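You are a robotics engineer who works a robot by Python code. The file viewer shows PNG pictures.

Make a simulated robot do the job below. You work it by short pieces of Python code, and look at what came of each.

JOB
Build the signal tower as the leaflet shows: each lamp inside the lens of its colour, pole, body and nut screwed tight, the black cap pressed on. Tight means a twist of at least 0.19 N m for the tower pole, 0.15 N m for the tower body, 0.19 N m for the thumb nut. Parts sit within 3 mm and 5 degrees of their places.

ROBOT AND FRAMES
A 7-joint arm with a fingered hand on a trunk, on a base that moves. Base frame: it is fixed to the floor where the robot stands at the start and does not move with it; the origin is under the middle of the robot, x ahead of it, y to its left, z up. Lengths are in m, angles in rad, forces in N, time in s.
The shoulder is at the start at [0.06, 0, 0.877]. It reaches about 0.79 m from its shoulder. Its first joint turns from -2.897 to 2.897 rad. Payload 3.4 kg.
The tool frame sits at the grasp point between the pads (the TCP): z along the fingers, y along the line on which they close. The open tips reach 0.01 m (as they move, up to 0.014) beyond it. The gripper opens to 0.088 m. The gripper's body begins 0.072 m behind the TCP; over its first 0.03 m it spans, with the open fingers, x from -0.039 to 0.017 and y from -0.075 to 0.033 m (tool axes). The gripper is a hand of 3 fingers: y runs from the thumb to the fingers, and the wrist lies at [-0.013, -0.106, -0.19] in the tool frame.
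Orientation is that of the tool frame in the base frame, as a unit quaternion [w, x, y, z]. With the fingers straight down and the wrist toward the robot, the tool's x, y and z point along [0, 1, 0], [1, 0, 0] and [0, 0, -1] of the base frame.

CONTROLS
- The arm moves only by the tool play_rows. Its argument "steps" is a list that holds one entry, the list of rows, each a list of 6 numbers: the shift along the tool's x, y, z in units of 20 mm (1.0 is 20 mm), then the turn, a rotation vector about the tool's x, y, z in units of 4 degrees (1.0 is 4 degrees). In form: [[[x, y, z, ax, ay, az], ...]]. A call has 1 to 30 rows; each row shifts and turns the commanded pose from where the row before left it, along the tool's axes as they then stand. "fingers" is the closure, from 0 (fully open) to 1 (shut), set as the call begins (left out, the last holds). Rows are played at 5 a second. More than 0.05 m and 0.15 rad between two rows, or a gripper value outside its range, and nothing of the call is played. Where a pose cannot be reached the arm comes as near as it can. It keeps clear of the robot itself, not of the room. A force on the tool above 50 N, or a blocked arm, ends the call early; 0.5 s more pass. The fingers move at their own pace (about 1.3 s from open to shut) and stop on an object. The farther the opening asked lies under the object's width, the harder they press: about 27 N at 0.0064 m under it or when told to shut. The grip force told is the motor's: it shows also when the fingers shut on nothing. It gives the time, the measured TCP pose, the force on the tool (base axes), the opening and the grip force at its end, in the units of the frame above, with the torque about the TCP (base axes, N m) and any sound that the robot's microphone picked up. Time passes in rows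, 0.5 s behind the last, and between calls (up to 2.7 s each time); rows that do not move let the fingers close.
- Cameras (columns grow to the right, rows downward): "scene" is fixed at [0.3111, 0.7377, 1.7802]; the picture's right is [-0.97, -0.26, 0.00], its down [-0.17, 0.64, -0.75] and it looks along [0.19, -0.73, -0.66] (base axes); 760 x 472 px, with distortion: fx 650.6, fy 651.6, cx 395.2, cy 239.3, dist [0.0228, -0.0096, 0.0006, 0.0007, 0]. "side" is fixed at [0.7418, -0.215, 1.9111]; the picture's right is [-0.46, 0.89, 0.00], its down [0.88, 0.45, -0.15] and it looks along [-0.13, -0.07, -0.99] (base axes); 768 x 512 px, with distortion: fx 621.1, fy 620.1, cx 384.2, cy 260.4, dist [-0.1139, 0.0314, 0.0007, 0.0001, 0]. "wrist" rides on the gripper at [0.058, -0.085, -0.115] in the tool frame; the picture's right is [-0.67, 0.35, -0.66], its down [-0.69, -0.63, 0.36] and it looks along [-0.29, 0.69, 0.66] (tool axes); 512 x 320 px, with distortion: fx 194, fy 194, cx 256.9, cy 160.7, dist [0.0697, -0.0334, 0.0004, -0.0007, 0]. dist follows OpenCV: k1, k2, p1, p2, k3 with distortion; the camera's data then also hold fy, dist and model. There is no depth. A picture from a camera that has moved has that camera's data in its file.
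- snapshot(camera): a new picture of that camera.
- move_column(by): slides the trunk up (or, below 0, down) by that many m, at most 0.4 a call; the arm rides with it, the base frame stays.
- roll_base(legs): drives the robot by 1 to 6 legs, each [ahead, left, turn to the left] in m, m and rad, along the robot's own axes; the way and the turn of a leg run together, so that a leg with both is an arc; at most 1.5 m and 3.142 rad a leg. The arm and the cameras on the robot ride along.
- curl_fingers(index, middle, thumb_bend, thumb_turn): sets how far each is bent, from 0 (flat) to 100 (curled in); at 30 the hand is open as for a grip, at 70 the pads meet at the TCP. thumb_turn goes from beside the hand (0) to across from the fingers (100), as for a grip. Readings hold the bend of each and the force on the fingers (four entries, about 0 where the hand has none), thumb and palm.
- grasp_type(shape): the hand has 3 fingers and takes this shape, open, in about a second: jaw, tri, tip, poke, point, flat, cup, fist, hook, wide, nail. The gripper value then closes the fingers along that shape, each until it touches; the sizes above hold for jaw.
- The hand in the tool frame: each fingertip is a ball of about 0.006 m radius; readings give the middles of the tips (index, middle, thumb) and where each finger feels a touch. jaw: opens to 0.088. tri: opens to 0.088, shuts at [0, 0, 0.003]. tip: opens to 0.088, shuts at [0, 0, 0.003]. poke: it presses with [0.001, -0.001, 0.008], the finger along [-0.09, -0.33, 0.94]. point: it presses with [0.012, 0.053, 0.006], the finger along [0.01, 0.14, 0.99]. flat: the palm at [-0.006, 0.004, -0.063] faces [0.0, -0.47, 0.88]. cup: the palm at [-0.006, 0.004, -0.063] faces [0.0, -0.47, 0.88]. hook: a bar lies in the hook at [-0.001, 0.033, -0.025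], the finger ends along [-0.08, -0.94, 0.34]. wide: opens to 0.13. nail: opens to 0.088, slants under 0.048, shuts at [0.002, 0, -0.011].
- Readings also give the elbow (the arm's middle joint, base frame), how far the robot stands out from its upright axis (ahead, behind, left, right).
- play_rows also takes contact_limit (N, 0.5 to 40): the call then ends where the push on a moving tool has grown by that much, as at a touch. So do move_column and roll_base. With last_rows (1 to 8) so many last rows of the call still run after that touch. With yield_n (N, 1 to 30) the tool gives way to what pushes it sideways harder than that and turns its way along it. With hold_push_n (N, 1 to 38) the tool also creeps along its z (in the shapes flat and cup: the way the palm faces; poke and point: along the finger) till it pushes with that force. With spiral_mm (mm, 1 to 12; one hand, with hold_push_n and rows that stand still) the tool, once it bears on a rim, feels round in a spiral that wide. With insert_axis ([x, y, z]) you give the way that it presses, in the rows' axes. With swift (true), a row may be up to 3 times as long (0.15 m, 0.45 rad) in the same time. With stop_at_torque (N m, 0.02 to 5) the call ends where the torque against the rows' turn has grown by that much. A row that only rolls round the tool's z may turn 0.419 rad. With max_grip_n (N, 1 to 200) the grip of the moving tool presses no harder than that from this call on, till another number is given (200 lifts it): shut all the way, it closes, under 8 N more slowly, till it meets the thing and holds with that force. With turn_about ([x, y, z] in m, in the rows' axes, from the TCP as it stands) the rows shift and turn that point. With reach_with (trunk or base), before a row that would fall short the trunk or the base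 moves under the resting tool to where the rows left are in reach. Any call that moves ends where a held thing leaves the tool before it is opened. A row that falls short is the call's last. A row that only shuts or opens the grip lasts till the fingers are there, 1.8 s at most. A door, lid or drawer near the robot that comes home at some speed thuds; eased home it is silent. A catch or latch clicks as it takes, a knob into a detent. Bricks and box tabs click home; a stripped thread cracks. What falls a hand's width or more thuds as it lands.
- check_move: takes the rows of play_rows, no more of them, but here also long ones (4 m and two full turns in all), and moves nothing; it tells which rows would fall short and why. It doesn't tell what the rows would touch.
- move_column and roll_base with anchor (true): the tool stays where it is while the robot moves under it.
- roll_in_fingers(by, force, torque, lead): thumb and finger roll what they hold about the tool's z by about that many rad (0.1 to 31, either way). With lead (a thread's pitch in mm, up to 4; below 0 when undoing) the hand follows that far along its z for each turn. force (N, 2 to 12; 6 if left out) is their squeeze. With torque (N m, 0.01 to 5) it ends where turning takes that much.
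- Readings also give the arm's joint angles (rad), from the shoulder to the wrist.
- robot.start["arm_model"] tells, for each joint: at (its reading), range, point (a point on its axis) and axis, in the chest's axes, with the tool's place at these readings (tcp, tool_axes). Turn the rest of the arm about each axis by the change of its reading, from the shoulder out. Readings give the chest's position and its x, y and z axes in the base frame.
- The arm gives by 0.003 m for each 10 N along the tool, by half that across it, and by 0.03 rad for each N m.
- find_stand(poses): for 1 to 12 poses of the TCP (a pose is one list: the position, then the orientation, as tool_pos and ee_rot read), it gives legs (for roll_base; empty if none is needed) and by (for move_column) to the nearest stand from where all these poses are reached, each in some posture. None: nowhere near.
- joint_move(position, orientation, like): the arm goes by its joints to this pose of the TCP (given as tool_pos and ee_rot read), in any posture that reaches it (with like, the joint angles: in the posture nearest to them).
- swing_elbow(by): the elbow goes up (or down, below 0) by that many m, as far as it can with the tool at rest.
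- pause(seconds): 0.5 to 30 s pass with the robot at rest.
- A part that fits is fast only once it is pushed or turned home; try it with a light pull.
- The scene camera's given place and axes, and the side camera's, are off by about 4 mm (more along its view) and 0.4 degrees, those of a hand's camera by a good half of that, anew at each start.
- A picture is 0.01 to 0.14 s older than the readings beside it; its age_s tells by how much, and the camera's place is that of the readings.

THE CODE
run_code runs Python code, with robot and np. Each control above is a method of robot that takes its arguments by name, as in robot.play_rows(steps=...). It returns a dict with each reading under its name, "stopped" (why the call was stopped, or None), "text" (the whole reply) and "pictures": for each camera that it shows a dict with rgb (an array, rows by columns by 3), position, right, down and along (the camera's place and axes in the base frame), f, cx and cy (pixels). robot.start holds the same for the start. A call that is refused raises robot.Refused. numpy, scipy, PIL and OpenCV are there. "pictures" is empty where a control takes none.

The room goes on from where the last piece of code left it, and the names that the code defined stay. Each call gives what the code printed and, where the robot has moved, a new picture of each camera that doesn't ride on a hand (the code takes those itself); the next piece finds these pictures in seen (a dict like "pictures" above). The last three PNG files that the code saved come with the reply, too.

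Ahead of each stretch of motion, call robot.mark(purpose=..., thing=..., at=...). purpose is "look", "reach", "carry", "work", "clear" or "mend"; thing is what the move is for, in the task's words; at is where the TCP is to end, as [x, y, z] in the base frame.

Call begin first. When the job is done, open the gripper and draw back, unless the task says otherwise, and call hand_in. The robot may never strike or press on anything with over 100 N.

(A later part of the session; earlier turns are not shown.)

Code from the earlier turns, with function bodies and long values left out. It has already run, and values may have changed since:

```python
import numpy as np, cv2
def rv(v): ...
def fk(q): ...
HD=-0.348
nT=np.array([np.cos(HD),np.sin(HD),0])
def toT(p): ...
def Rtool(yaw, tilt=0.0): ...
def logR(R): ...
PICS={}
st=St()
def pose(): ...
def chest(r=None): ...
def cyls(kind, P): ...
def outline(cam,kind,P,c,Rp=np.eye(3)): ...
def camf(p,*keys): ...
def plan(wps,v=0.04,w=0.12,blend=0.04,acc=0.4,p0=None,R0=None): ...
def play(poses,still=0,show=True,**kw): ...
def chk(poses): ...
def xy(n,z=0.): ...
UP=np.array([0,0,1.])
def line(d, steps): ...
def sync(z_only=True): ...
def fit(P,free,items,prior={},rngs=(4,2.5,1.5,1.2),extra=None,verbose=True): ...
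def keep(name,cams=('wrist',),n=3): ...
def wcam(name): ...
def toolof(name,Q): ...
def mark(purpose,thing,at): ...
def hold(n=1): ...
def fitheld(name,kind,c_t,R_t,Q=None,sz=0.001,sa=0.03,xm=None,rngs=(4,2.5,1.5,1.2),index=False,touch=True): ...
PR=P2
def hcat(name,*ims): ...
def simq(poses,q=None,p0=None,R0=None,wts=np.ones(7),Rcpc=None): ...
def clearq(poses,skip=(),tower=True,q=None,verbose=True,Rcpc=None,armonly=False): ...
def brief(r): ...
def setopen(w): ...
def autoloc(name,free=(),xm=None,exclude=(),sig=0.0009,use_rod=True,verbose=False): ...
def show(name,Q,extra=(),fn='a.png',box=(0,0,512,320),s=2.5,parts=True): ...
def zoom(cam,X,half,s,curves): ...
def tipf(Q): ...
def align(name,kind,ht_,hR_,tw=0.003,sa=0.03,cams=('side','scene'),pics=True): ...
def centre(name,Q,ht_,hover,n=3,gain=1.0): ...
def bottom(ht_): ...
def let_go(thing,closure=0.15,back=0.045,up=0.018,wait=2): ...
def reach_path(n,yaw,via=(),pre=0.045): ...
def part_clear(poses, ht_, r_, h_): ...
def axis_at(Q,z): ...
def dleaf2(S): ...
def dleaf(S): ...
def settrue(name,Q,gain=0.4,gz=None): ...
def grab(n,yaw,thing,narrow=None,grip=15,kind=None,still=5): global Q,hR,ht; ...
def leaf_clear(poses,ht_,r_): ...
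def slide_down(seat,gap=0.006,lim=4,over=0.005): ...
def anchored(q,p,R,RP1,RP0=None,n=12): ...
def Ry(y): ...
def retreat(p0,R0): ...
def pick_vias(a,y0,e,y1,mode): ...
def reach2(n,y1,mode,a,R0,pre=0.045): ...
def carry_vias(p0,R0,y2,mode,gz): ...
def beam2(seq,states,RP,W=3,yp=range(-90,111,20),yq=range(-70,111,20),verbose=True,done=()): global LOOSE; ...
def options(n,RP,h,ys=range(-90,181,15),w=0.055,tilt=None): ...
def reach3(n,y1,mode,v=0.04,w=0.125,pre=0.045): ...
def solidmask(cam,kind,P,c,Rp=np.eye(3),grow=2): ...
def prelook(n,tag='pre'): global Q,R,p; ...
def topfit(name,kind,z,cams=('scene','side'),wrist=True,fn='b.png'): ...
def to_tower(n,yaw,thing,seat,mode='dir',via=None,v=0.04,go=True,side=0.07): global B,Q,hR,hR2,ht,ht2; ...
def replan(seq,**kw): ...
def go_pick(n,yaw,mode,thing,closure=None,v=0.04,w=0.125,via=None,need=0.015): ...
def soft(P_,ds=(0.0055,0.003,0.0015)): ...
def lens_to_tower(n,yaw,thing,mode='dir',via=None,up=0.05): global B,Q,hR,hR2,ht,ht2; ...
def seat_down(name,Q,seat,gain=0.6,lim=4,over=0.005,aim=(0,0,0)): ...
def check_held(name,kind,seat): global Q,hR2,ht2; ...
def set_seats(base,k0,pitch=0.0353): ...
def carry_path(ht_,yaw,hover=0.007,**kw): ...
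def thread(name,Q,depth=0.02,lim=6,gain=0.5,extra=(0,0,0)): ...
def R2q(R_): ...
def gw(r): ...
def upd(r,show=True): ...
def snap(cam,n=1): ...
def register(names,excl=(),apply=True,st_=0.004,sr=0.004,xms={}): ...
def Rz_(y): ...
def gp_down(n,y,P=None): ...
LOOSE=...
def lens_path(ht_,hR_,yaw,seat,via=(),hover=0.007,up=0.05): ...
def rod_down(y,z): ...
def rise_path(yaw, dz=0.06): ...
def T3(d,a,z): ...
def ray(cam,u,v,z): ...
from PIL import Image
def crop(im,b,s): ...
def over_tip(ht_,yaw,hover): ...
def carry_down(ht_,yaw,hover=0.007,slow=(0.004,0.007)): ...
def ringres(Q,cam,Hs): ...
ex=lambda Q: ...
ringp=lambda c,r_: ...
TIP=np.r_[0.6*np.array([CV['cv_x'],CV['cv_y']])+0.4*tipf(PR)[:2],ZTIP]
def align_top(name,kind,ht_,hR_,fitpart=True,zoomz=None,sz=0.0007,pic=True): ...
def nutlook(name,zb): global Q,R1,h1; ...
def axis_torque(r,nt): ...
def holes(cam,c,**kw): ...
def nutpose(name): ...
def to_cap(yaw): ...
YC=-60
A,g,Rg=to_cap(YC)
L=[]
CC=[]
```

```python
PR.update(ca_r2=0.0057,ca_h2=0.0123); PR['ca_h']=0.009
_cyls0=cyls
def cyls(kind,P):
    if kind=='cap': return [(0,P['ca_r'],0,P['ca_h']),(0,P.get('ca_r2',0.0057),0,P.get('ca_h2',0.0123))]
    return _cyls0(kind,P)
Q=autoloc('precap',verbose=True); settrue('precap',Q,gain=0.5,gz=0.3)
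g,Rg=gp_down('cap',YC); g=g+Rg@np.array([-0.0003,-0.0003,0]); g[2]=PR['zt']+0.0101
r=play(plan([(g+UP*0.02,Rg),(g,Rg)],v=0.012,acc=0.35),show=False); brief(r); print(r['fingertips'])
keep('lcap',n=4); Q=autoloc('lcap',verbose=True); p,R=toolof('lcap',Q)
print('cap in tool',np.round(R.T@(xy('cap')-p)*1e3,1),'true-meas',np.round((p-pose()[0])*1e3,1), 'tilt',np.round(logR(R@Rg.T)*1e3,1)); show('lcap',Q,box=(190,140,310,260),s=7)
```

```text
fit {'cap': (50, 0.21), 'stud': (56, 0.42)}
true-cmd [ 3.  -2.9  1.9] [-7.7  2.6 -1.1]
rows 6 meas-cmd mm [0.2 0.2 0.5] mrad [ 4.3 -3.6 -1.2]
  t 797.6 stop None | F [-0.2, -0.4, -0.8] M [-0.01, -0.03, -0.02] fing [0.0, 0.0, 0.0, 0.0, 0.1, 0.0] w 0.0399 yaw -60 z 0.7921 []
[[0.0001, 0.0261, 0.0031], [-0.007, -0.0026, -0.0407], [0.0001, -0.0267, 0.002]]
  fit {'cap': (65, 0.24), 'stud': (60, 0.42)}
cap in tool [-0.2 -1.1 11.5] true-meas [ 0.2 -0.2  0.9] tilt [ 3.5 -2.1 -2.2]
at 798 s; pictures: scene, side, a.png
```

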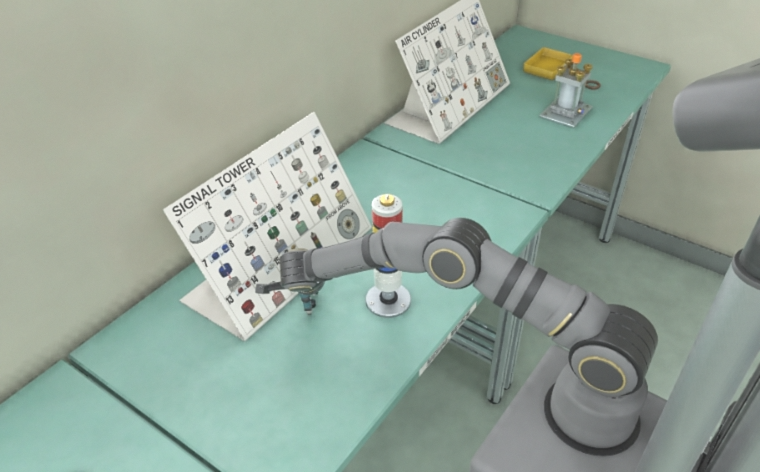

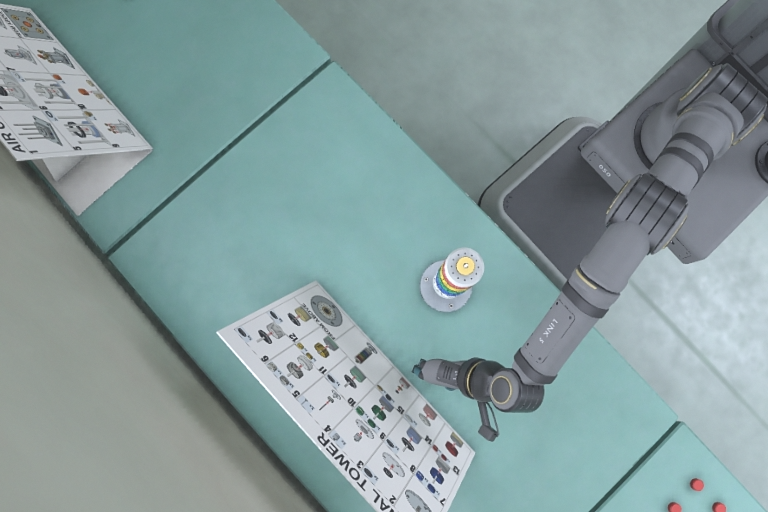

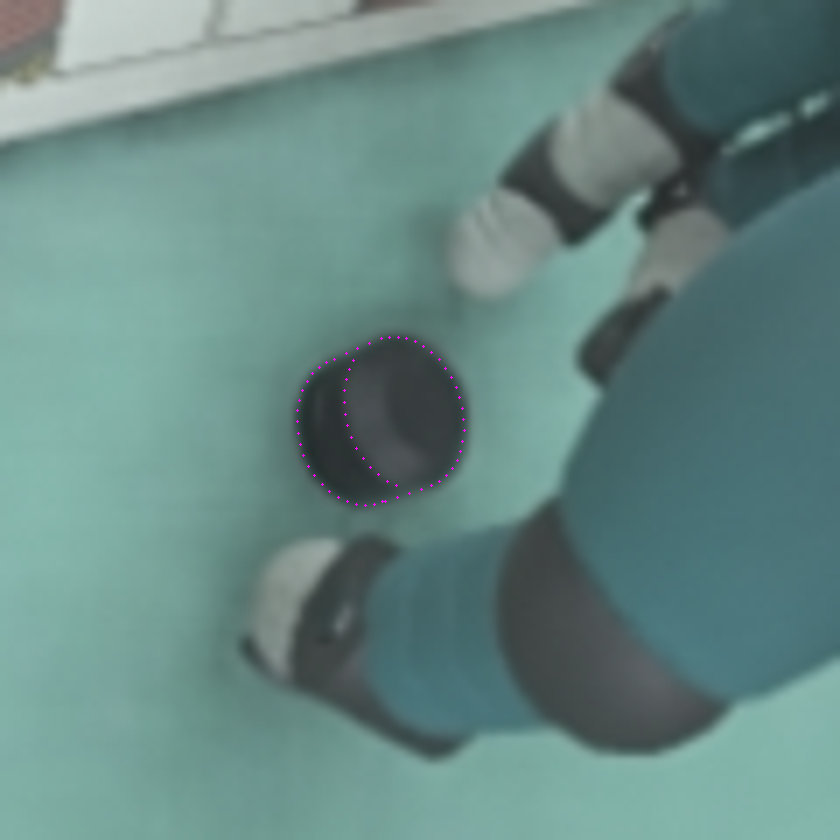

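```python
r=play([(st.cp-UP*0.0012-st.cR[:,0]*0.0002,st.cR),(st.cp-UP*0.002-st.cR[:,0]*0.0003,st.cR)],still=1,show=False); brief(r)
keep('lcap2',n=4); Q=autoloc('lcap2',verbose=True); p,R=toolof('lcap2',Q); ct_=R.T@(xy('cap')-p); print('cap in tool',np.round(ct_*1e3,1))
if ct_[2]<0.0102 and abs(ct_[0])<0.0013:
    r=play([],still=6,fingers=1.0,max_grip_n=14,show=False); brief(r); print(r['touch'],r['fingertips'])
    if r['stopped']: sync(False)
    keep('gcap',n=4); Q=autoloc('gcap',exclude=['cap']); p,R=toolof('gcap',Q)
    ht,hR=fitheld('gcap','cap',R.T@(xy('cap')-p),R.T,Q=Q,sz=0.0005,index=True)
    print('true-cmd',np.round((p-st.cp)*1e3,1),'tcp over table %.1f'%((p[2]-PR['zt'])*1e3))
    show('gcap',Q,extra=[outline(wcam('gcap')(Q),'cap',Q,p+R@ht,R@hR)],box=(200,150,300,250),s=8)
```

```text
rows 3 meas-cmd mm [-0.3  0.6  1.1] mrad [ 4.3 -3.6 -3.2]
  t 798.3 stop None | F [-0.5, 0.2, 0.9] M [0.02, -0.03, 0.0] fing [0.2, 0.0, 0.0, 0.1, 0.1, 0.0] w 0.0399 yaw -60 z 0.7907 []
  fit {'cap': (66, 0.17), 'stud': (67, 0.57)}
cap in tool [ 0.9 -1.8  8.7]
rows 6 meas-cmd mm [-0.2  0.7  1.2] mrad [ 4.3 -3.6 -1.2]
  t 801.0 stop None | F [0.0, 0.4, 0.7] M [-0.02, 0.0, 0.0] fing [5.7, 0.0, 0.1, 0.0, 5.4, 0.0] w 0.0134 yaw -60 z 0.7908 []
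[[0.0011, 0.0075, 0.0037], None, [0.0006, -0.0108, 0.0011]] [[0.0005, 0.0116, 0.0032], [-0.0071, -0.0015, -0.0476], [0.0, -0.0141, 0.0023]]
n [28] med px [0.11]
held in tool mm [ 1.7 -1.3  9. ] tilt mrad -1 0 {'h_x': 0.23, 'h_y': 0.43, 'h_z': 0.44, 'h_a': 25.05, 'h_b': 23.76}
true-cmd [-0.9  0.9  1. ] tcp over table 9.1
at 801 s; pictures: scene, side, a.png
```

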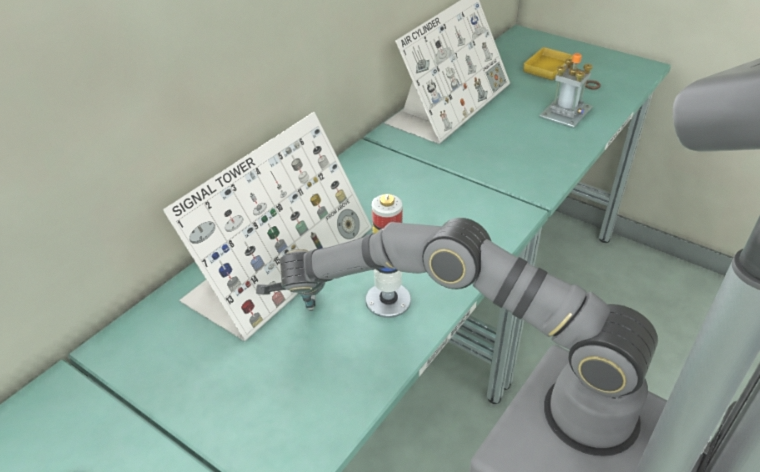

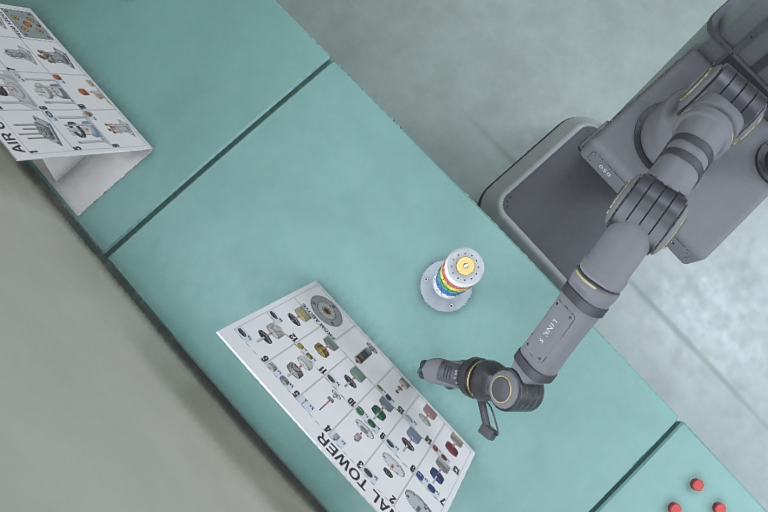

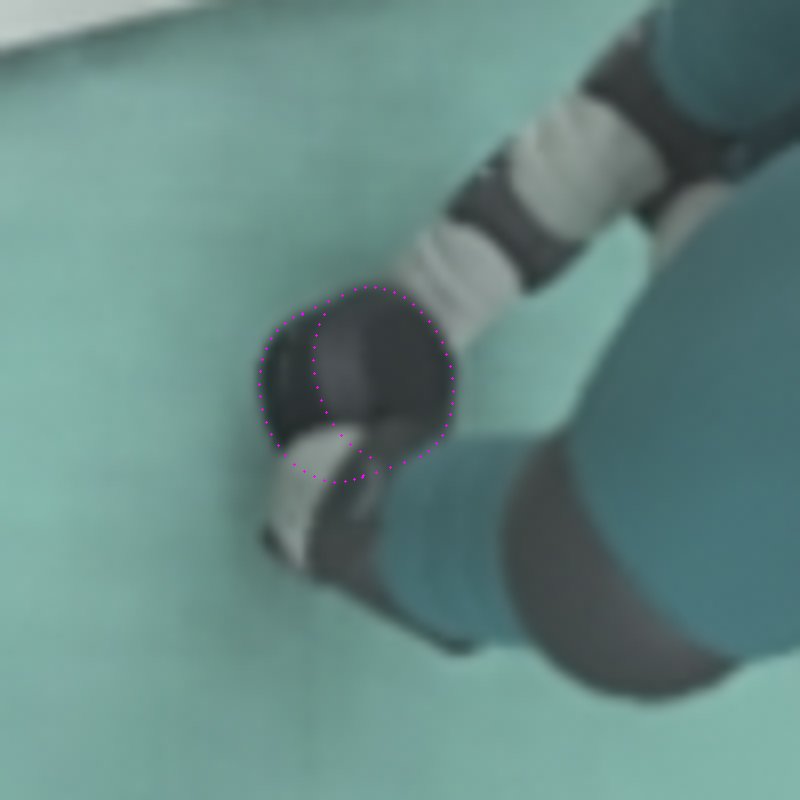

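```python
settrue('gcap',Q,gain=0.4); setopen(0.018)
def over_tip(ht_,yaw,hover):
    R_=Rz_(yaw); return TIP+UP*hover-R_@ht_,R_
t,Rt=over_tip(ht,YC,0.006); B=[]; p0=st.cp.copy()
for s_ in (0.004,0.008): p0=p0+UP*s_; B.append((p0.copy(),st.cR))
B+=plan([(np.r_[p0[:2],PR['zt']+0.17],Rt),(np.r_[(p0*0.8+t*0.2)[:2],t[2]+0.034],Rt),(t+UP*0.032,Rt),(t+UP*0.009,Rt)],p0=p0,R0=st.cR,v=0.036,w=0.115,blend=0.035,acc=0.33)
B+=[(t+UP*0.004,Rt),(t+UP*0.001,Rt),(t,Rt)]
print(part_clear(B,ht,0.009,0.012)); clearq(B,skip=('cap',))
if chk(B):
    mark('carry','black cap',over_tip(ht,YC,-0.0085)[0])
    r=play(B,show=False); brief(r); LOOSE.discard('cap'); print(r.get('touch'),r['fingertips'],r['joint angles'])
    keep('ocap',cams=('wrist','side','scene'),n=4); Q,h1,R1=align_top('ocap','cap',ht,hR)
```

```text
true-cmd [-0.9  0.9  1. ] [ 3.6 -4.  -2.3]
30.3
n 20 err 0 lim 0.51(j6) step 0.24 q [ 0.27  0.22  0.32  1.55 -0.7   1.14  1.29] sw -4 | trod 9(r19,s6), tower 22(r19,s0), leaf 29(r0,s1)
every row is in reach
rows 20 meas-cmd mm [ 0.6 -1.1  1.2] mrad [-2.2  1.8 -3.2]
  t 805.3 stop None | F [-0.5, -0.4, 0.0] M [0.01, -0.02, 0.03] fing [4.6, 0.0, 0.0, 0.1, 4.9, 0.1] w 0.0146 yaw -60 z 1.0746 []
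[[0.0015, 0.0087, 0.0036], None, [0.0007, -0.0106, 0.003]] [[0.0005, 0.0116, 0.0032], [-0.0074, -0.0019, -0.0503], [0.001, -0.0137, 0.0018]] [0.236, 0.229, 0.276, 1.529, -0.688, 1.14, 1.274]
n [61] med px [0.2]
holes 5 rms 0.03 phase -4.4 true-meas [ 0.  -0.4 -0.8] true-cmd [ 0.6 -1.4  0.4]
n [27] med px [0.22]
held in tool mm [ 2.4 -0.7  8.8] tilt mrad -6 9 {'h_x': 0.27, 'h_y': 0.52, 'h_z': 0.57, 'h_a': 25.53, 'h_b': 23.45}
part - tip [ 1.36 -1.97  6.62] bottom 283.5
at 805 s; pictures: scene, side, a.png
```

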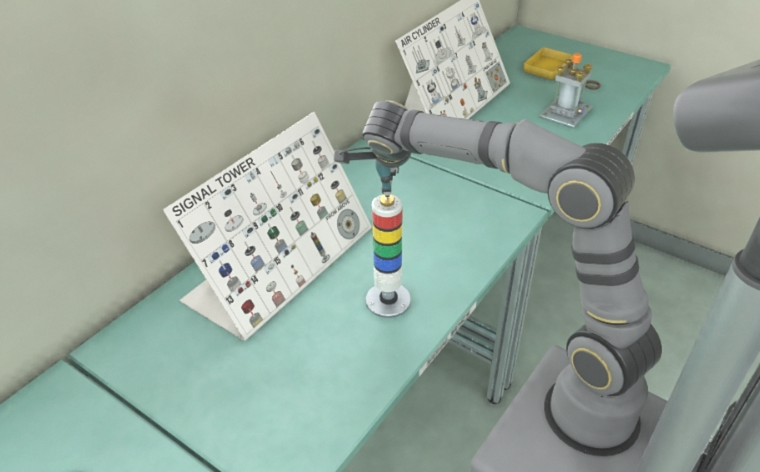

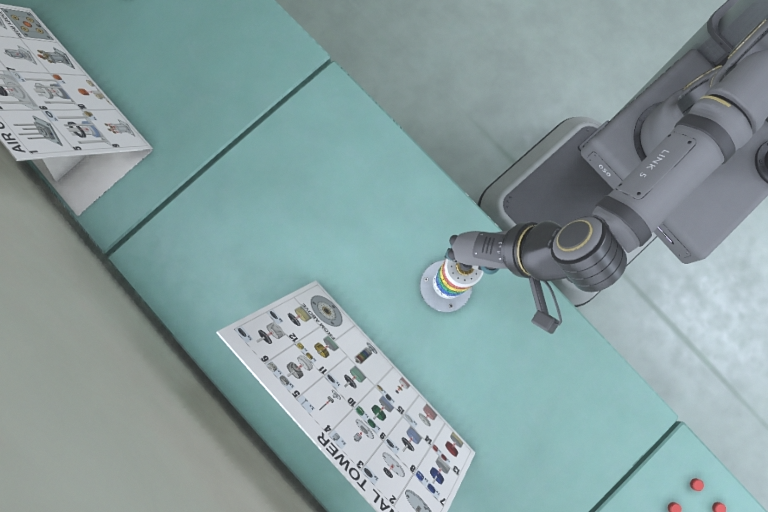

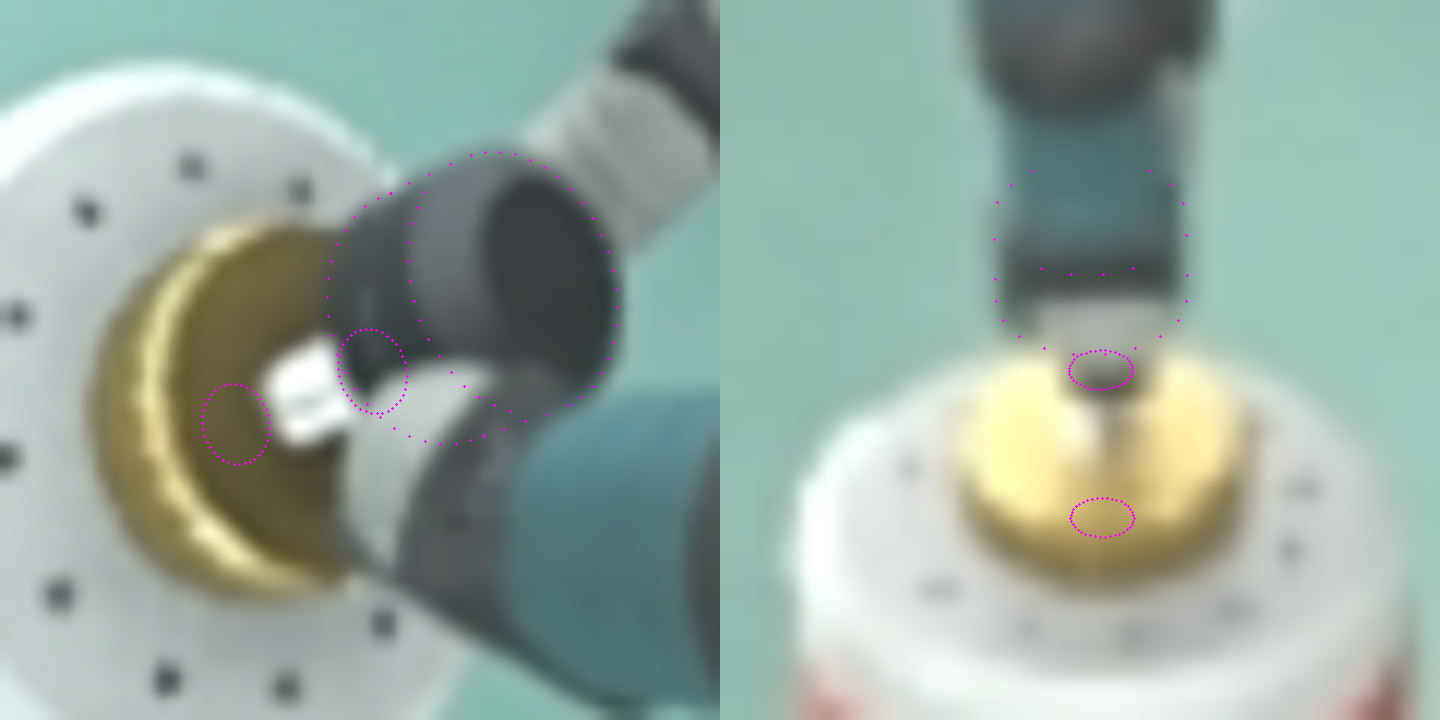

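```python
ht=h1.copy(); ht[1]=-0.001; p,R=toolof('ocap',Q); off=p+R@ht-TIP; e=p-st.cp; print(off*1e3,e*1e3)
gain=0.6; d=-(off-(1-gain)*e); d[2]+=0.0022; st.cp=st.cp+e*gain; print('move',d*1e3)
r=play([(st.cp+d*np.array([0.7,0.7,0.4]),st.cR),(st.cp+d*np.array([1,1,0.8]),st.cR),(st.cp+d,st.cR)],show=False,contact_limit=3); brief(r); print(r.get('touch'),r['fingertips'])
keep('ocap2',cams=('wrist','scene'),n=4); Q,h1,R1=align_top('ocap2','cap',ht,hR)
```

```text
[ 1.3046 -1.6712  6.6145] [ 0.5748 -1.4376  0.4338]
move [-1.0747  1.0962 -4.2409]
rows 3 meas-cmd mm [0.8 1.2 1.9] mrad [-2.2  1.8 -3.2]
  t 806.1 stop None | F [0.1, -0.5, -0.5] M [0.03, 0.01, 0.01] fing [4.7, 0.1, 0.2, 0.0, 4.9, 0.0] w 0.0146 yaw -60 z 1.0713 []
[[0.0011, 0.0075, 0.0034], None, [0.0006, -0.0098, 0.0018]] [[0.0005, 0.0116, 0.0032], [-0.0074, -0.0019, -0.0503], [0.001, -0.0137, 0.0018]]
n [61] med px [0.26]
holes 7 rms 0.06 phase -4.5 true-meas [-0.7 -0.9 -2.3] true-cmd [ 0.1  0.2 -0.4]
n [29] med px [0.24]
held in tool mm [ 2.5 -0.8  8.6] tilt mrad -8 7 {'h_x': 0.29, 'h_y': 0.51, 'h_z': 0.56, 'h_a': 25.14, 'h_b': 23.41}
part - tip [0.26 0.06 2.05] bottom 279.0
at 806 s; pictures: scene, side, a.png
```

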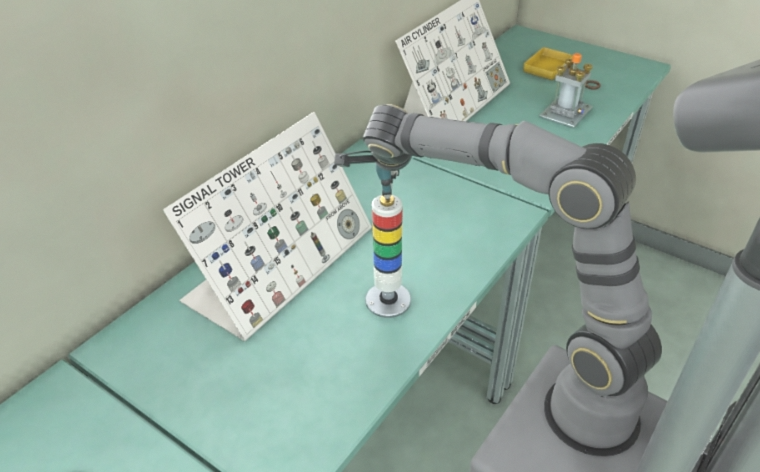

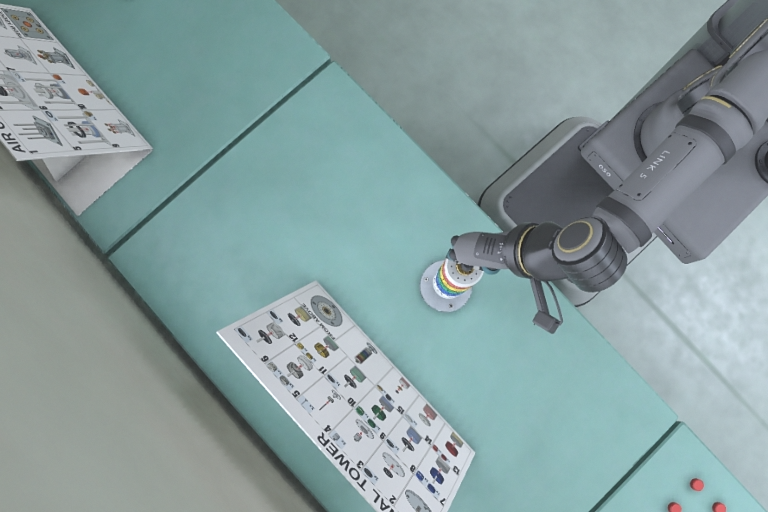

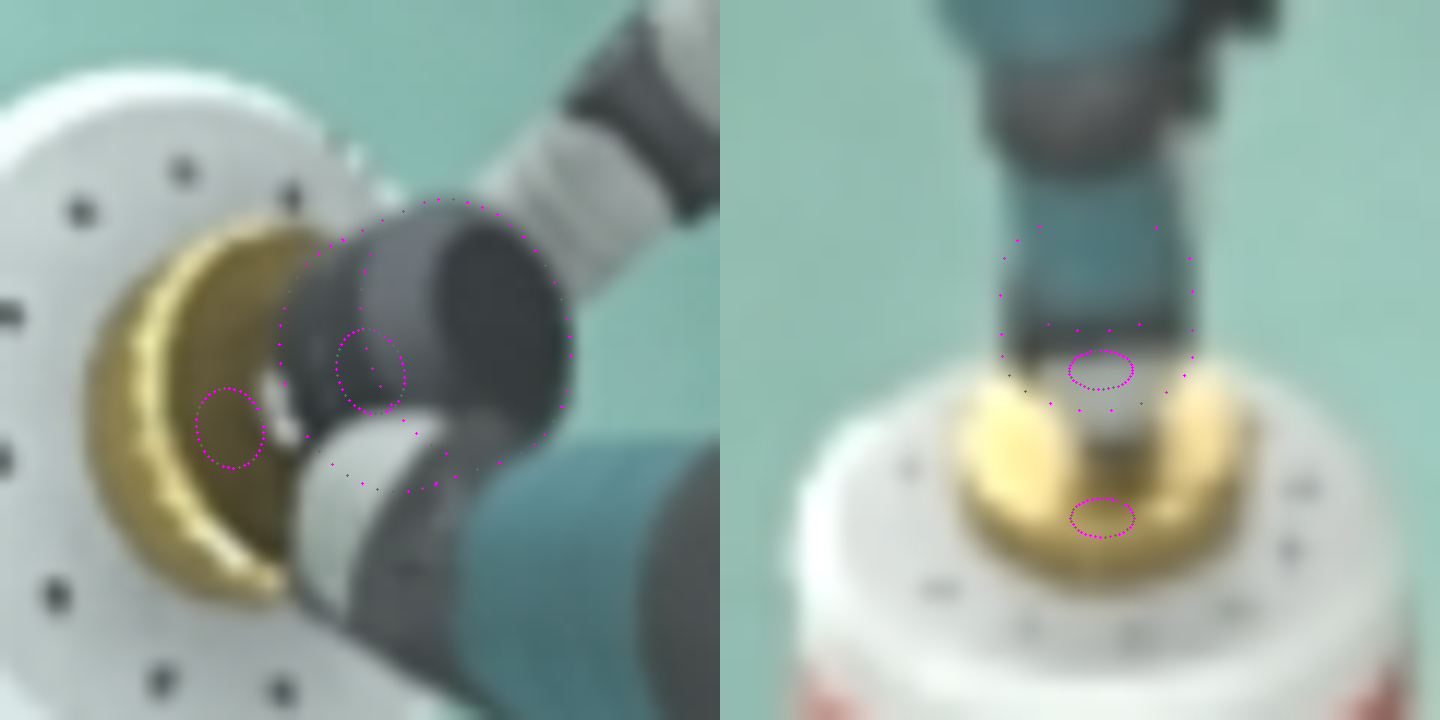

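```python
ht=(ht+h1)/2
d=np.array([-0.0002,0.0,0])
r=play([(st.cp+d-UP*0.0011*(i+1),st.cR) for i in range(11)],contact_limit=2.5,show=False); brief(r)
if r['stopped']: sync()
print(r['touch'],r['fingertips'],r['text'][-150:])
keep('scap',cams=('wrist','scene'),n=4); Q,h1,R1=align_top('scap','cap',ht,hR,sz=0.0012)
```

```text
rows 11 meas-cmd mm [-0.1  0.6  5.5] mrad [-2.2  1.8 -3.2]
  t 808.3 stop stopped in row 9: the force on the tool changed by as much as was asked; the commanded pose now lies on the row's line, as far along as the tool got | F [-1.0, 0.4, 0.8] M [-0.01, -0.01, 0.0] fing [7.7, 0.0, 0.0, 0.0, 7.6, 0.1] w 0.0152 yaw -60 z 1.0628 []
[[0.0007, 0.0072, 0.0033], None, [0.0008, -0.0106, 0.0018]] [[0.0014, 0.0093, 0.0029], [-0.0074, -0.0019, -0.0503], [0.001, -0.0137, 0.0018]] ]
stopped in row 9: the force on the tool changed by as much as was asked; the commanded pose now lies on the row's line, as far along as the tool got
n [61] med px [0.28]
holes 6 rms 0.08 phase -4.5 true-meas [-0.1 -0.8 -0. ] true-cmd [-0.2 -0.2 -0. ]
n [26] med px [0.35]
held in tool mm [ 2.  -1.5  8.5] tilt mrad -6 14 {'h_x': 0.42, 'h_y': 0.64, 'h_z': 0.78, 'h_a': 26.43, 'h_b': 24.99}
part - tip [-0.92  0.2  -4.11] bottom 272.8
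at 808 s; pictures: scene, side, a.png
```

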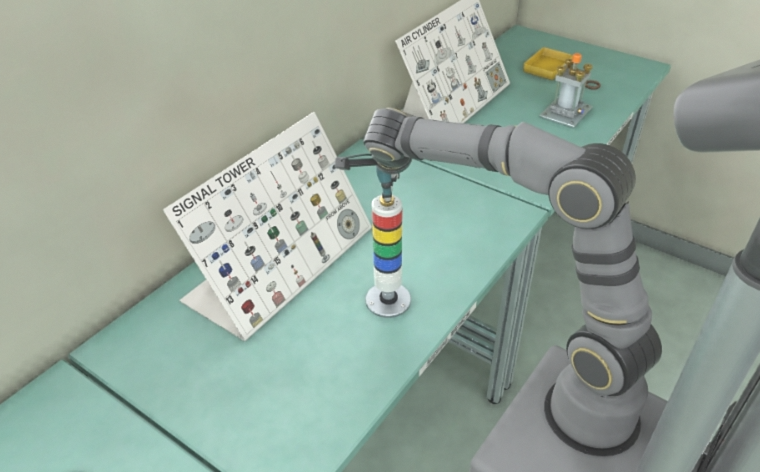

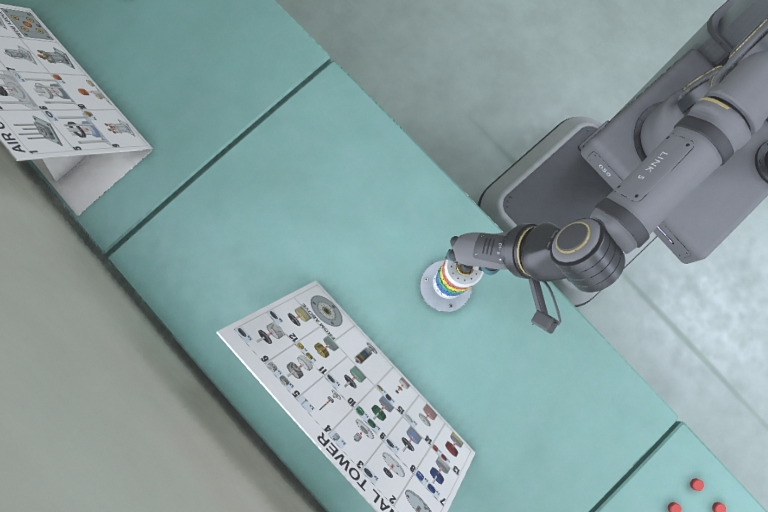

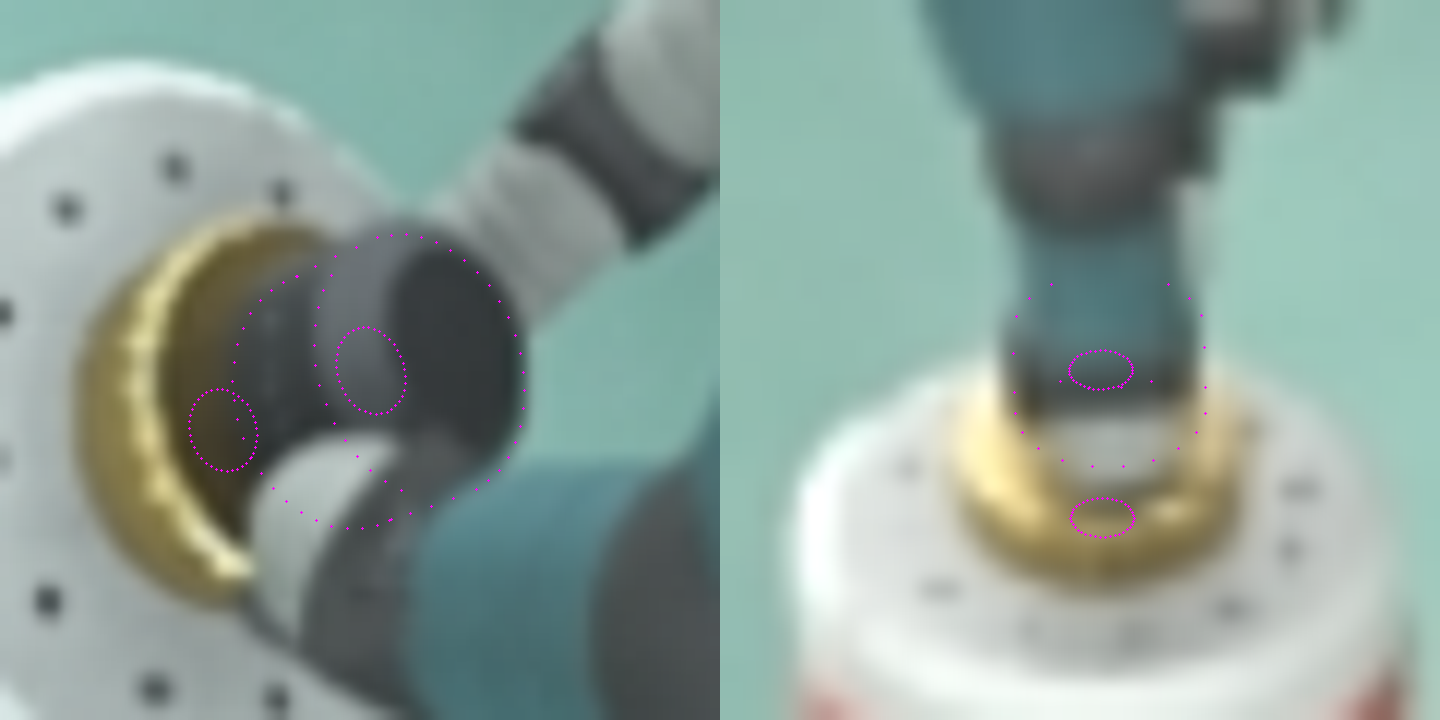

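```python
ht=h1
mark('work','black cap',st.cp-UP*0.0045)
r=play(hold(2)+line(-UP,[0.001]*16),fingers=1.0,max_grip_n=200,contact_limit=20,show=False); brief(r)
if r['stopped']: sync()
print(r['touch'],r['fingertips'],r['text'][-260:],[k for k in r.keys()])
keep('pcap',cams=('wrist','scene'),n=4); p,R=toolof('pcap',PR); Q,h1,R1=align_top('pcap','cap',R.T@(np.r_[TIP[:2],PR['zt']+0.2695]-p),hR,sz=0.003,zoomz=0.272)
```

```text
rows 18 meas-cmd mm [-6.9 -6.5 11. ] mrad [ -6.2   1.5 -13.2]
  t 811.4 stop stopped in row 13: the held thing left the tool; the commanded pose is now the measured one | F [-5.5, -7.4, 1.6] M [-0.03, 0.02, -0.08] fing [20.1, 0.0, 0.1, 0.0, 0.0, 0.0] w 0.0027 yaw -61 z 1.0578 []
[[0.0033, -0.0001, 0.0002], None, None] [[0.0015, 0.0004, 0.001], [-0.0074, -0.0019, -0.0503], [-0.0038, 0.0042, -0.0037]] nds out: [0.554, 0.259, 0.26, 0.281]
chest position: [0.1205, 0.1014, 1.0394]
chest axes: [[0.9361, -0.3518, 0.0008], [0.3518, 0.9361, 0.0004], [-0.0009, -0.0001, 1.0]]
stopped in row 13: the held thing left the tool; the commanded pose is now the measured one ['stopped', 'text', 'time_s', 'tool_pos', 'ee_rot', 'contact_force', 'moment', 'grip_width', 'grip_force', 'shape', 'bend', 'finger forces', 'fingertips', 'touch', 'joint angles', 'elbow', "joints allow a turn about the tool's z of", 'trunk travel left (down, up)', 'robot x, y, heading', 'stands out', 'chest position', 'chest axes', 'stopped in row 13', 'pictures']
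n [61] med px [0.21]
holes 8 rms 0.05 phase -4.6 true-meas [ 2.7  3.3 -0.7] true-cmd [-4.2 -3.2 -0.7]
n [26] med px [0.34]
held in tool mm [ 9.8 -5.2  6.5] tilt mrad -7 2 {'h_x': 0.66, 'h_y': 2.02, 'h_z': 2.78, 'h_a': 26.58, 'h_b': 27.96}
part - tip [ 2.22  2.06 -7.84] bottom 269.1
at 815 s; pictures: scene, side, a.png
```

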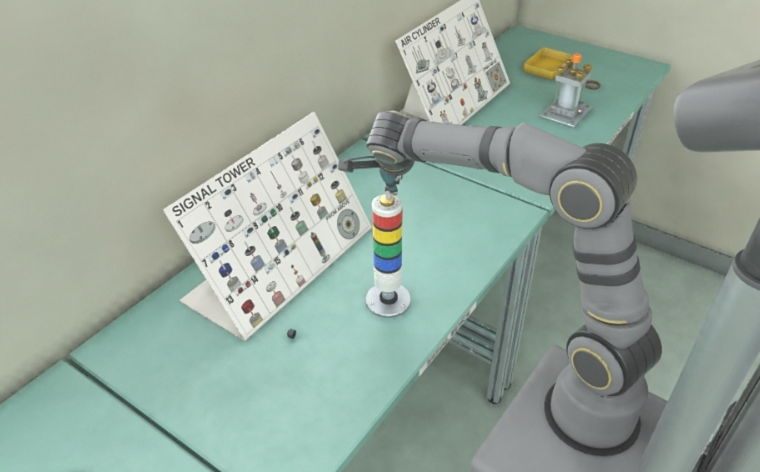

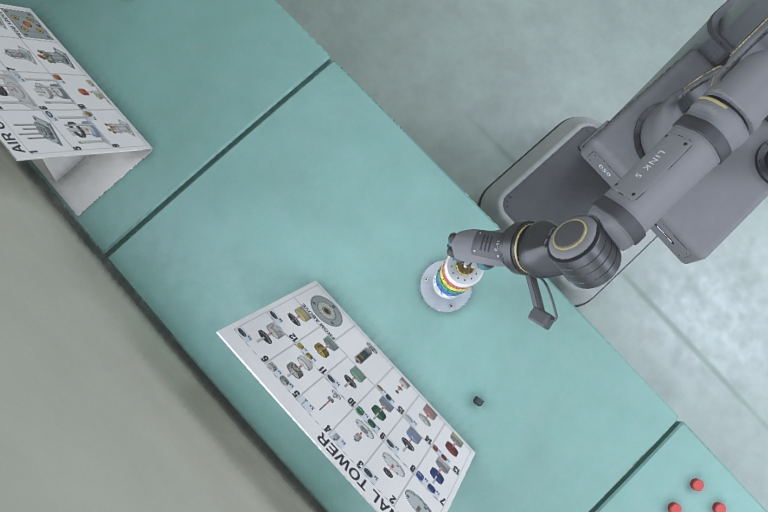

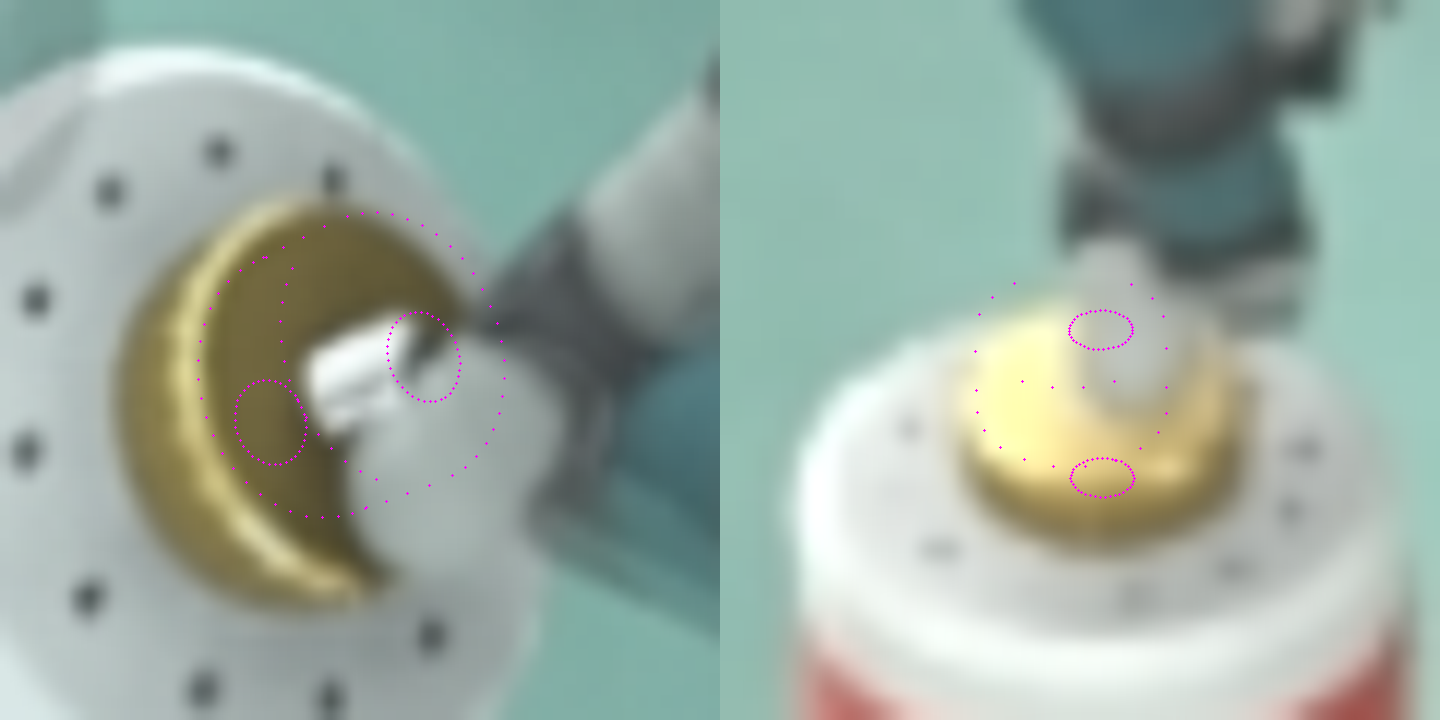

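```python
keep('drop',cams=('wrist','scene','side'),n=16)
cs,cd=camf(PICS['drop']['scene'],'scene')(PR),camf(PICS['drop']['side'],'side')(PR)
X1=ray(cd,478,401,PR['zt']+0.008); X2=ray(cs,291,333.5,PR['zt']+0.008); print(toT(X1),toT(X2))
def bright(cam,k=2.2): 
    c_=dict(cam); c_['rgb']=np.clip((cam['rgb'].astype(float)-25)*k,0,255).astype(np.uint8); return c_
hcat('a.png',zoom(bright(cd),X1,14,22,[]),zoom(bright(cs),X1,14,22,[]),Image.fromarray(PICS['drop']['wrist']['rgb']))
```

```text
[0.2446 0.6644 0.7895] [0.2444 0.6642 0.7895]
at 815 s; pictures: a.png
```

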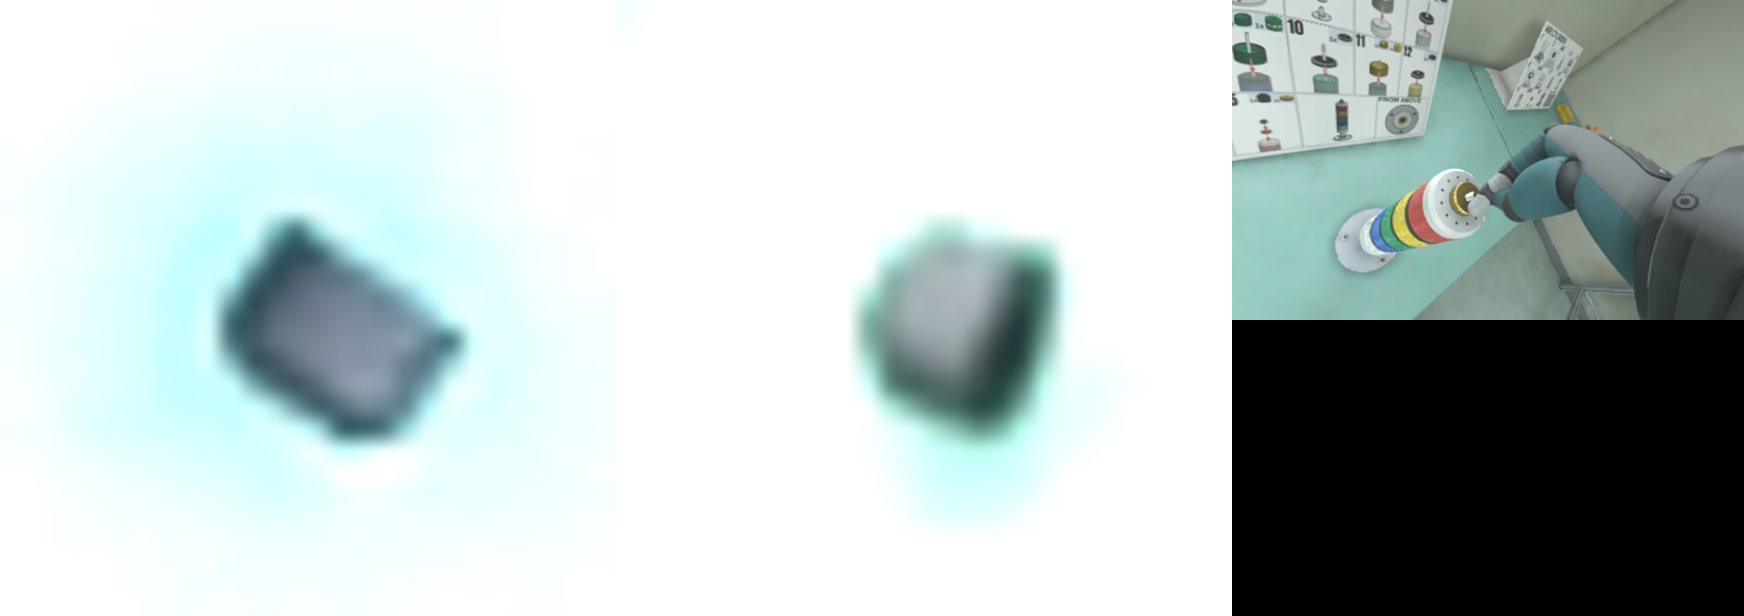

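```python
def lief(Q):
    a=np.array([np.cos(Q['lc_h'])*np.cos(Q['lc_p']),np.sin(Q['lc_h'])*np.cos(Q['lc_p']),np.sin(Q['lc_p'])]); y=np.cross(UP,a); y/=np.linalg.norm(y); x=np.cross(y,a)
    mid=np.array([Q['lc_x'],Q['lc_y'],Q['zt']+Q['lc_z']]); return mid-a*0.0055,np.c_[x,y,a]
Q=dict(PR); Q.update(lc_x=X1[0],lc_y=X1[1],lc_z=0.0087,lc_h=np.radians(-8),lc_p=0.)
kk=PICS['drop']; items=[(camf(kk[c_],c_),'cap',lief,np.zeros(kk[c_]['rgb'].shape[:2],bool)) for c_ in ('side','scene')]
Q=fit(Q,['lc_x','lc_y','lc_h'],items,{'lc_x':0.003,'lc_y':0.003,'lc_h':0.2},rngs=(2,1.5,1.2,1.0)); print(fit.sd,np.round(toT(np.array([Q['lc_x'],Q['lc_y'],0])),4),np.degrees(Q['lc_h']),np.degrees(Q['lc_h']-np.arctan2(nT[1],nT[0])))
LC={k:Q[k] for k in('lc_x','lc_y','lc_z','lc_h','lc_p')}
hcat('a.png',*[zoom(bright(c_,1.6),X1,14,22,[outline(c_,'cap',Q,*lief(Q))]) for c_ in (cd,cs)])
def lie_grasp(th,L=None):
    L=dict(PR,**(L or LC)); yaw=np.degrees(L['lc_h']-np.arctan2(nT[1],nT[0]))-90
    R_=Rtool(HD+np.radians(yaw),-np.radians(th)); c,Rp=lief(L); mid=c+Rp[:,2]*0.0053
    return mid-R_@np.array([0.0005,-0.0011,0.0027]),R_
setopen(0.036); p1=st.cp+UP*0.03; q1=simq([(p1,st.cR)])[-1]; print(np.degrees(HD),np.degrees(np.arctan2(nT[1],nT[0])))
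for th in (0,10,15,20,25,30):
    g,Rg=lie_grasp(th); A=plan([(np.r_[(0.2*p1+0.8*g)[:2],1.07],Rg),(g+UP*0.11,Rg),(g,Rg)],p0=p1,R0=st.cR,blend=0.04)
    print(th,end=' '); qs=clearq(A,q=q1)
```

```text
n [26, 24] med px [0.17, 0.11]
{'lc_x': 0.29, 'lc_y': 0.4, 'lc_h': 42.61} [0.2444 0.6639 0.    ] -6.537173647772199 13.401757622780448
-19.938931270552647 -19.938931270552647
0 n 13 err 0 lim 0.27(j6) step 0.33 q [-0.31  1.37  0.24  0.57 -0.9   1.41  1.94] sw -13 | trod 23(r0,s0), tower 32(r1,s0), leaf 55(r12,s0)
10 n 13 err 13 lim 0.10(j6) step 0.40 q [-0.34  1.53  0.21  0.26 -0.83  1.57  1.72] sw -10 | trod 23(r0,s0), tower 32(r1,s0), leaf 63(r12,s1)
15 n 13 err 21 lim 0.08(j6) step 0.59 q [-0.34  1.53  0.19  0.25 -0.81  1.6   1.67] sw -8 | trod 23(r0,s0), tower 32(r1,s0), leaf 69(r12,s2)
20 n 13 err 29 lim 0.04(j6) step 0.70 q [-0.34  1.55  0.22  0.21 -0.83  1.64  1.61] sw 166 | trod 23(r0,s0), tower 32(r1,s0), leaf 73(r12,s2)
25 n 13 err 37 lim 0.03(j6) step 0.60 q [-0.34  1.54  0.19  0.23 -0.81  1.66  1.57] sw 166 | trod 23(r0,s0), tower 32(r1,s0), leaf 77(r12,s2)
30 n 14 err 45 lim 0.00(j6) step 0.71 q [-0.34  1.55  0.22  0.21 -0.84  1.7   1.51] sw 166 | trod 23(r0,s0), tower 32(r1,s0), leaf 82(r13,s22)
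at 815 s; pictures: a.png
```

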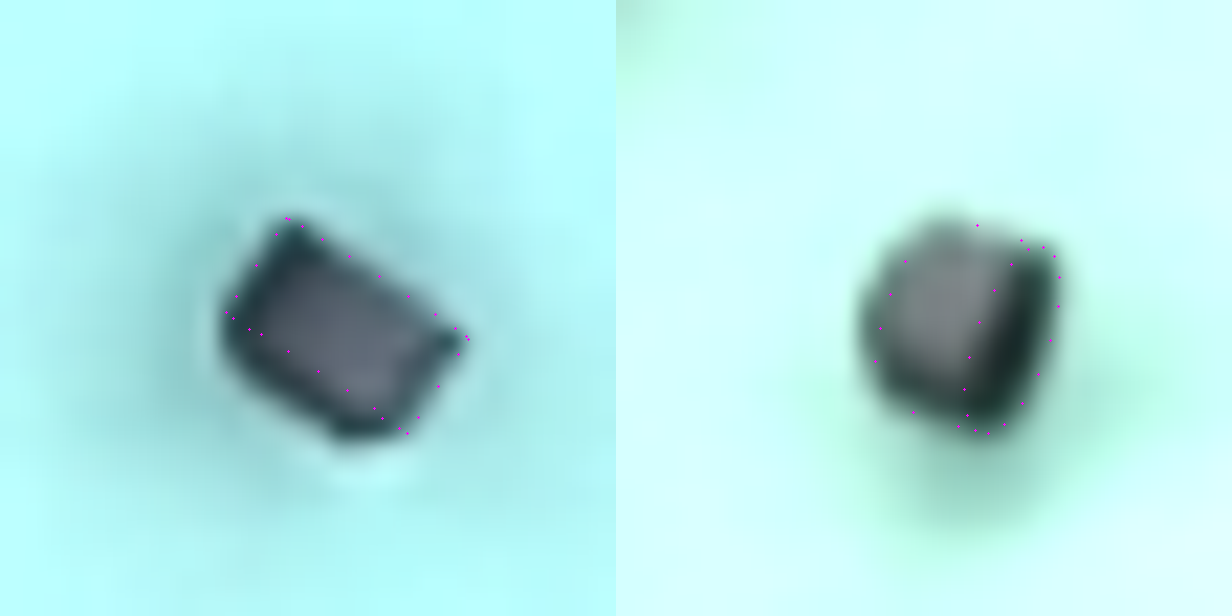

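```python
g,Rg=lie_grasp(0)
def to_lie(p1,R1,pre=0.04):
    g,Rg=lie_grasp(0); Rm=rv(logR(Rg@R1.T)*0.25)@R1
    return plan([(np.r_[(0.55*p1+0.45*g)[:2]+0*nT[:2],p1[2]-0.005],Rm),(np.r_[g[:2],PR['zt']+0.16],rv(logR(Rg@R1.T)*0.75)@R1),(g+UP*(pre+0.03),Rg),(g+UP*pre,Rg)],p0=p1,R0=R1,blend=0.05)
A=to_lie(p1,st.cR); qs=clearq(A+[(g+UP*0.02,Rg),(g,Rg)],q=q1); qg=qs[-1]
c,Rp=lief(dict(PR,**LC)); ht_=Rg.T@(c-g); hR_=Rg.T@Rp; print(np.round(ht_*1e3,1),np.round(hR_[:,2],2))
def level_pose(ht_,hR_,yaw,hover):
    R_=Rtool(HD+np.radians(yaw),np.pi/2); a=R_@hR_[:,2]; w=np.cross(a,UP); n=np.linalg.norm(w)
    if n>1e-9: R_=rv(w/n*np.arctan2(n,a[2]))@R_
    return TIP+UP*hover-R_@ht_,R_
def carry_level(p0,R0,ht_,hR_,yaw,hover=0.006):
    t,Rt=level_pose(ht_,hR_,yaw,hover); B=[]; p0=p0.copy(); w=logR(Rt@R0.T); Rf=lambda f:rv(w*f)@R0
    for s_ in (0.004,0.008): p0=p0+UP*s_; B.append((p0.copy(),R0))
    B+=plan([(np.r_[p0[:2],PR['zt']+0.10],Rf(0.2)),(np.r_[(p0*0.75+t*0.25)[:2],t[2]+0.03],Rf(0.68)),(t+UP*0.032,Rt),(t+UP*0.009,Rt)],p0=p0,R0=R0,v=0.036,w=0.115,blend=0.04,acc=0.33)
    return B+[(t+UP*0.004,Rt),(t+UP*0.001,Rt),(t,Rt)]
setopen(0.018)
for yaw in (-100,-85,-70,-55,-40):
    B=carry_level(g,Rg,ht_,hR_,yaw); print(yaw,end=' '); qs=clearq(B,q=qg); print('    minq2',np.abs(np.array(qs)[:,1]).min().round(2), 'elbow',np.round(toT(chest()[0]@fk(qs[-1])[2][3]+chest()[1]),2))
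```

```text
n 14 err 0 lim 0.49(j6) step 0.14 q [-0.31  1.37  0.24  0.57 -0.89  1.4   1.94] sw -13 | trod 24(r0,s0), tower 34(r1,s0), leaf 55(r13,s0)
[-4.8 -1.1  2.7] [1. 0. 0.]
-100 n 22 err 37 lim 0.00(j7) step 0.17 q [-0.13  0.13  0.02  2.36 -2.09  1.22  3.  ] sw 0 | tower -7(r18,s6), trod 7(r17,s6), leaf 58(r0,s0)
    minq2 0.08 elbow [-0.25  0.57  1.29]
-85 n 22 err 43 lim 0.00(j7) step 0.23 q [-0.25  0.01 -0.31  2.48 -2.56  1.    3.  ] sw 0 | tower -2(r18,s6), trod 4(r16,s6), leaf 58(r0,s0)
    minq2 0.0 elbow [-0.28  0.56  1.3 ]
-70 n 22 err 68 lim 0.00(j2) step 1.21 q [-1.5  -1.47 -1.5   2.49 -2.86  1.13  3.  ] sw -84 | tower -7(r19,s0), trod 2(r19,s0), leaf 58(r0,s0)
    minq2 0.02 elbow [-0.31  0.3   1.07]
-55 n 22 err 53 lim 0.00(j2) step 1.28 q [-1.35 -1.47 -1.5   2.42 -2.86  0.66  3.  ] sw -84 | tower -5(r21,s12), trod -1(r15,s6), leaf 58(r0,s0)
    minq2 0.01 elbow [-0.35  0.3   1.07]
-40 n 22 err 2 lim 0.00(j7) step 1.09 q [ 0.55  0.24 -0.    2.26 -0.9  -1.13  2.06] sw 0 | trod 8(r21,s6), tower 12(r21,s12), leaf 58(r0,s0)
    minq2 0.0 elbow [-0.24  0.51  1.28]
at 815 s; pictures: none, as the robot has not moved
```

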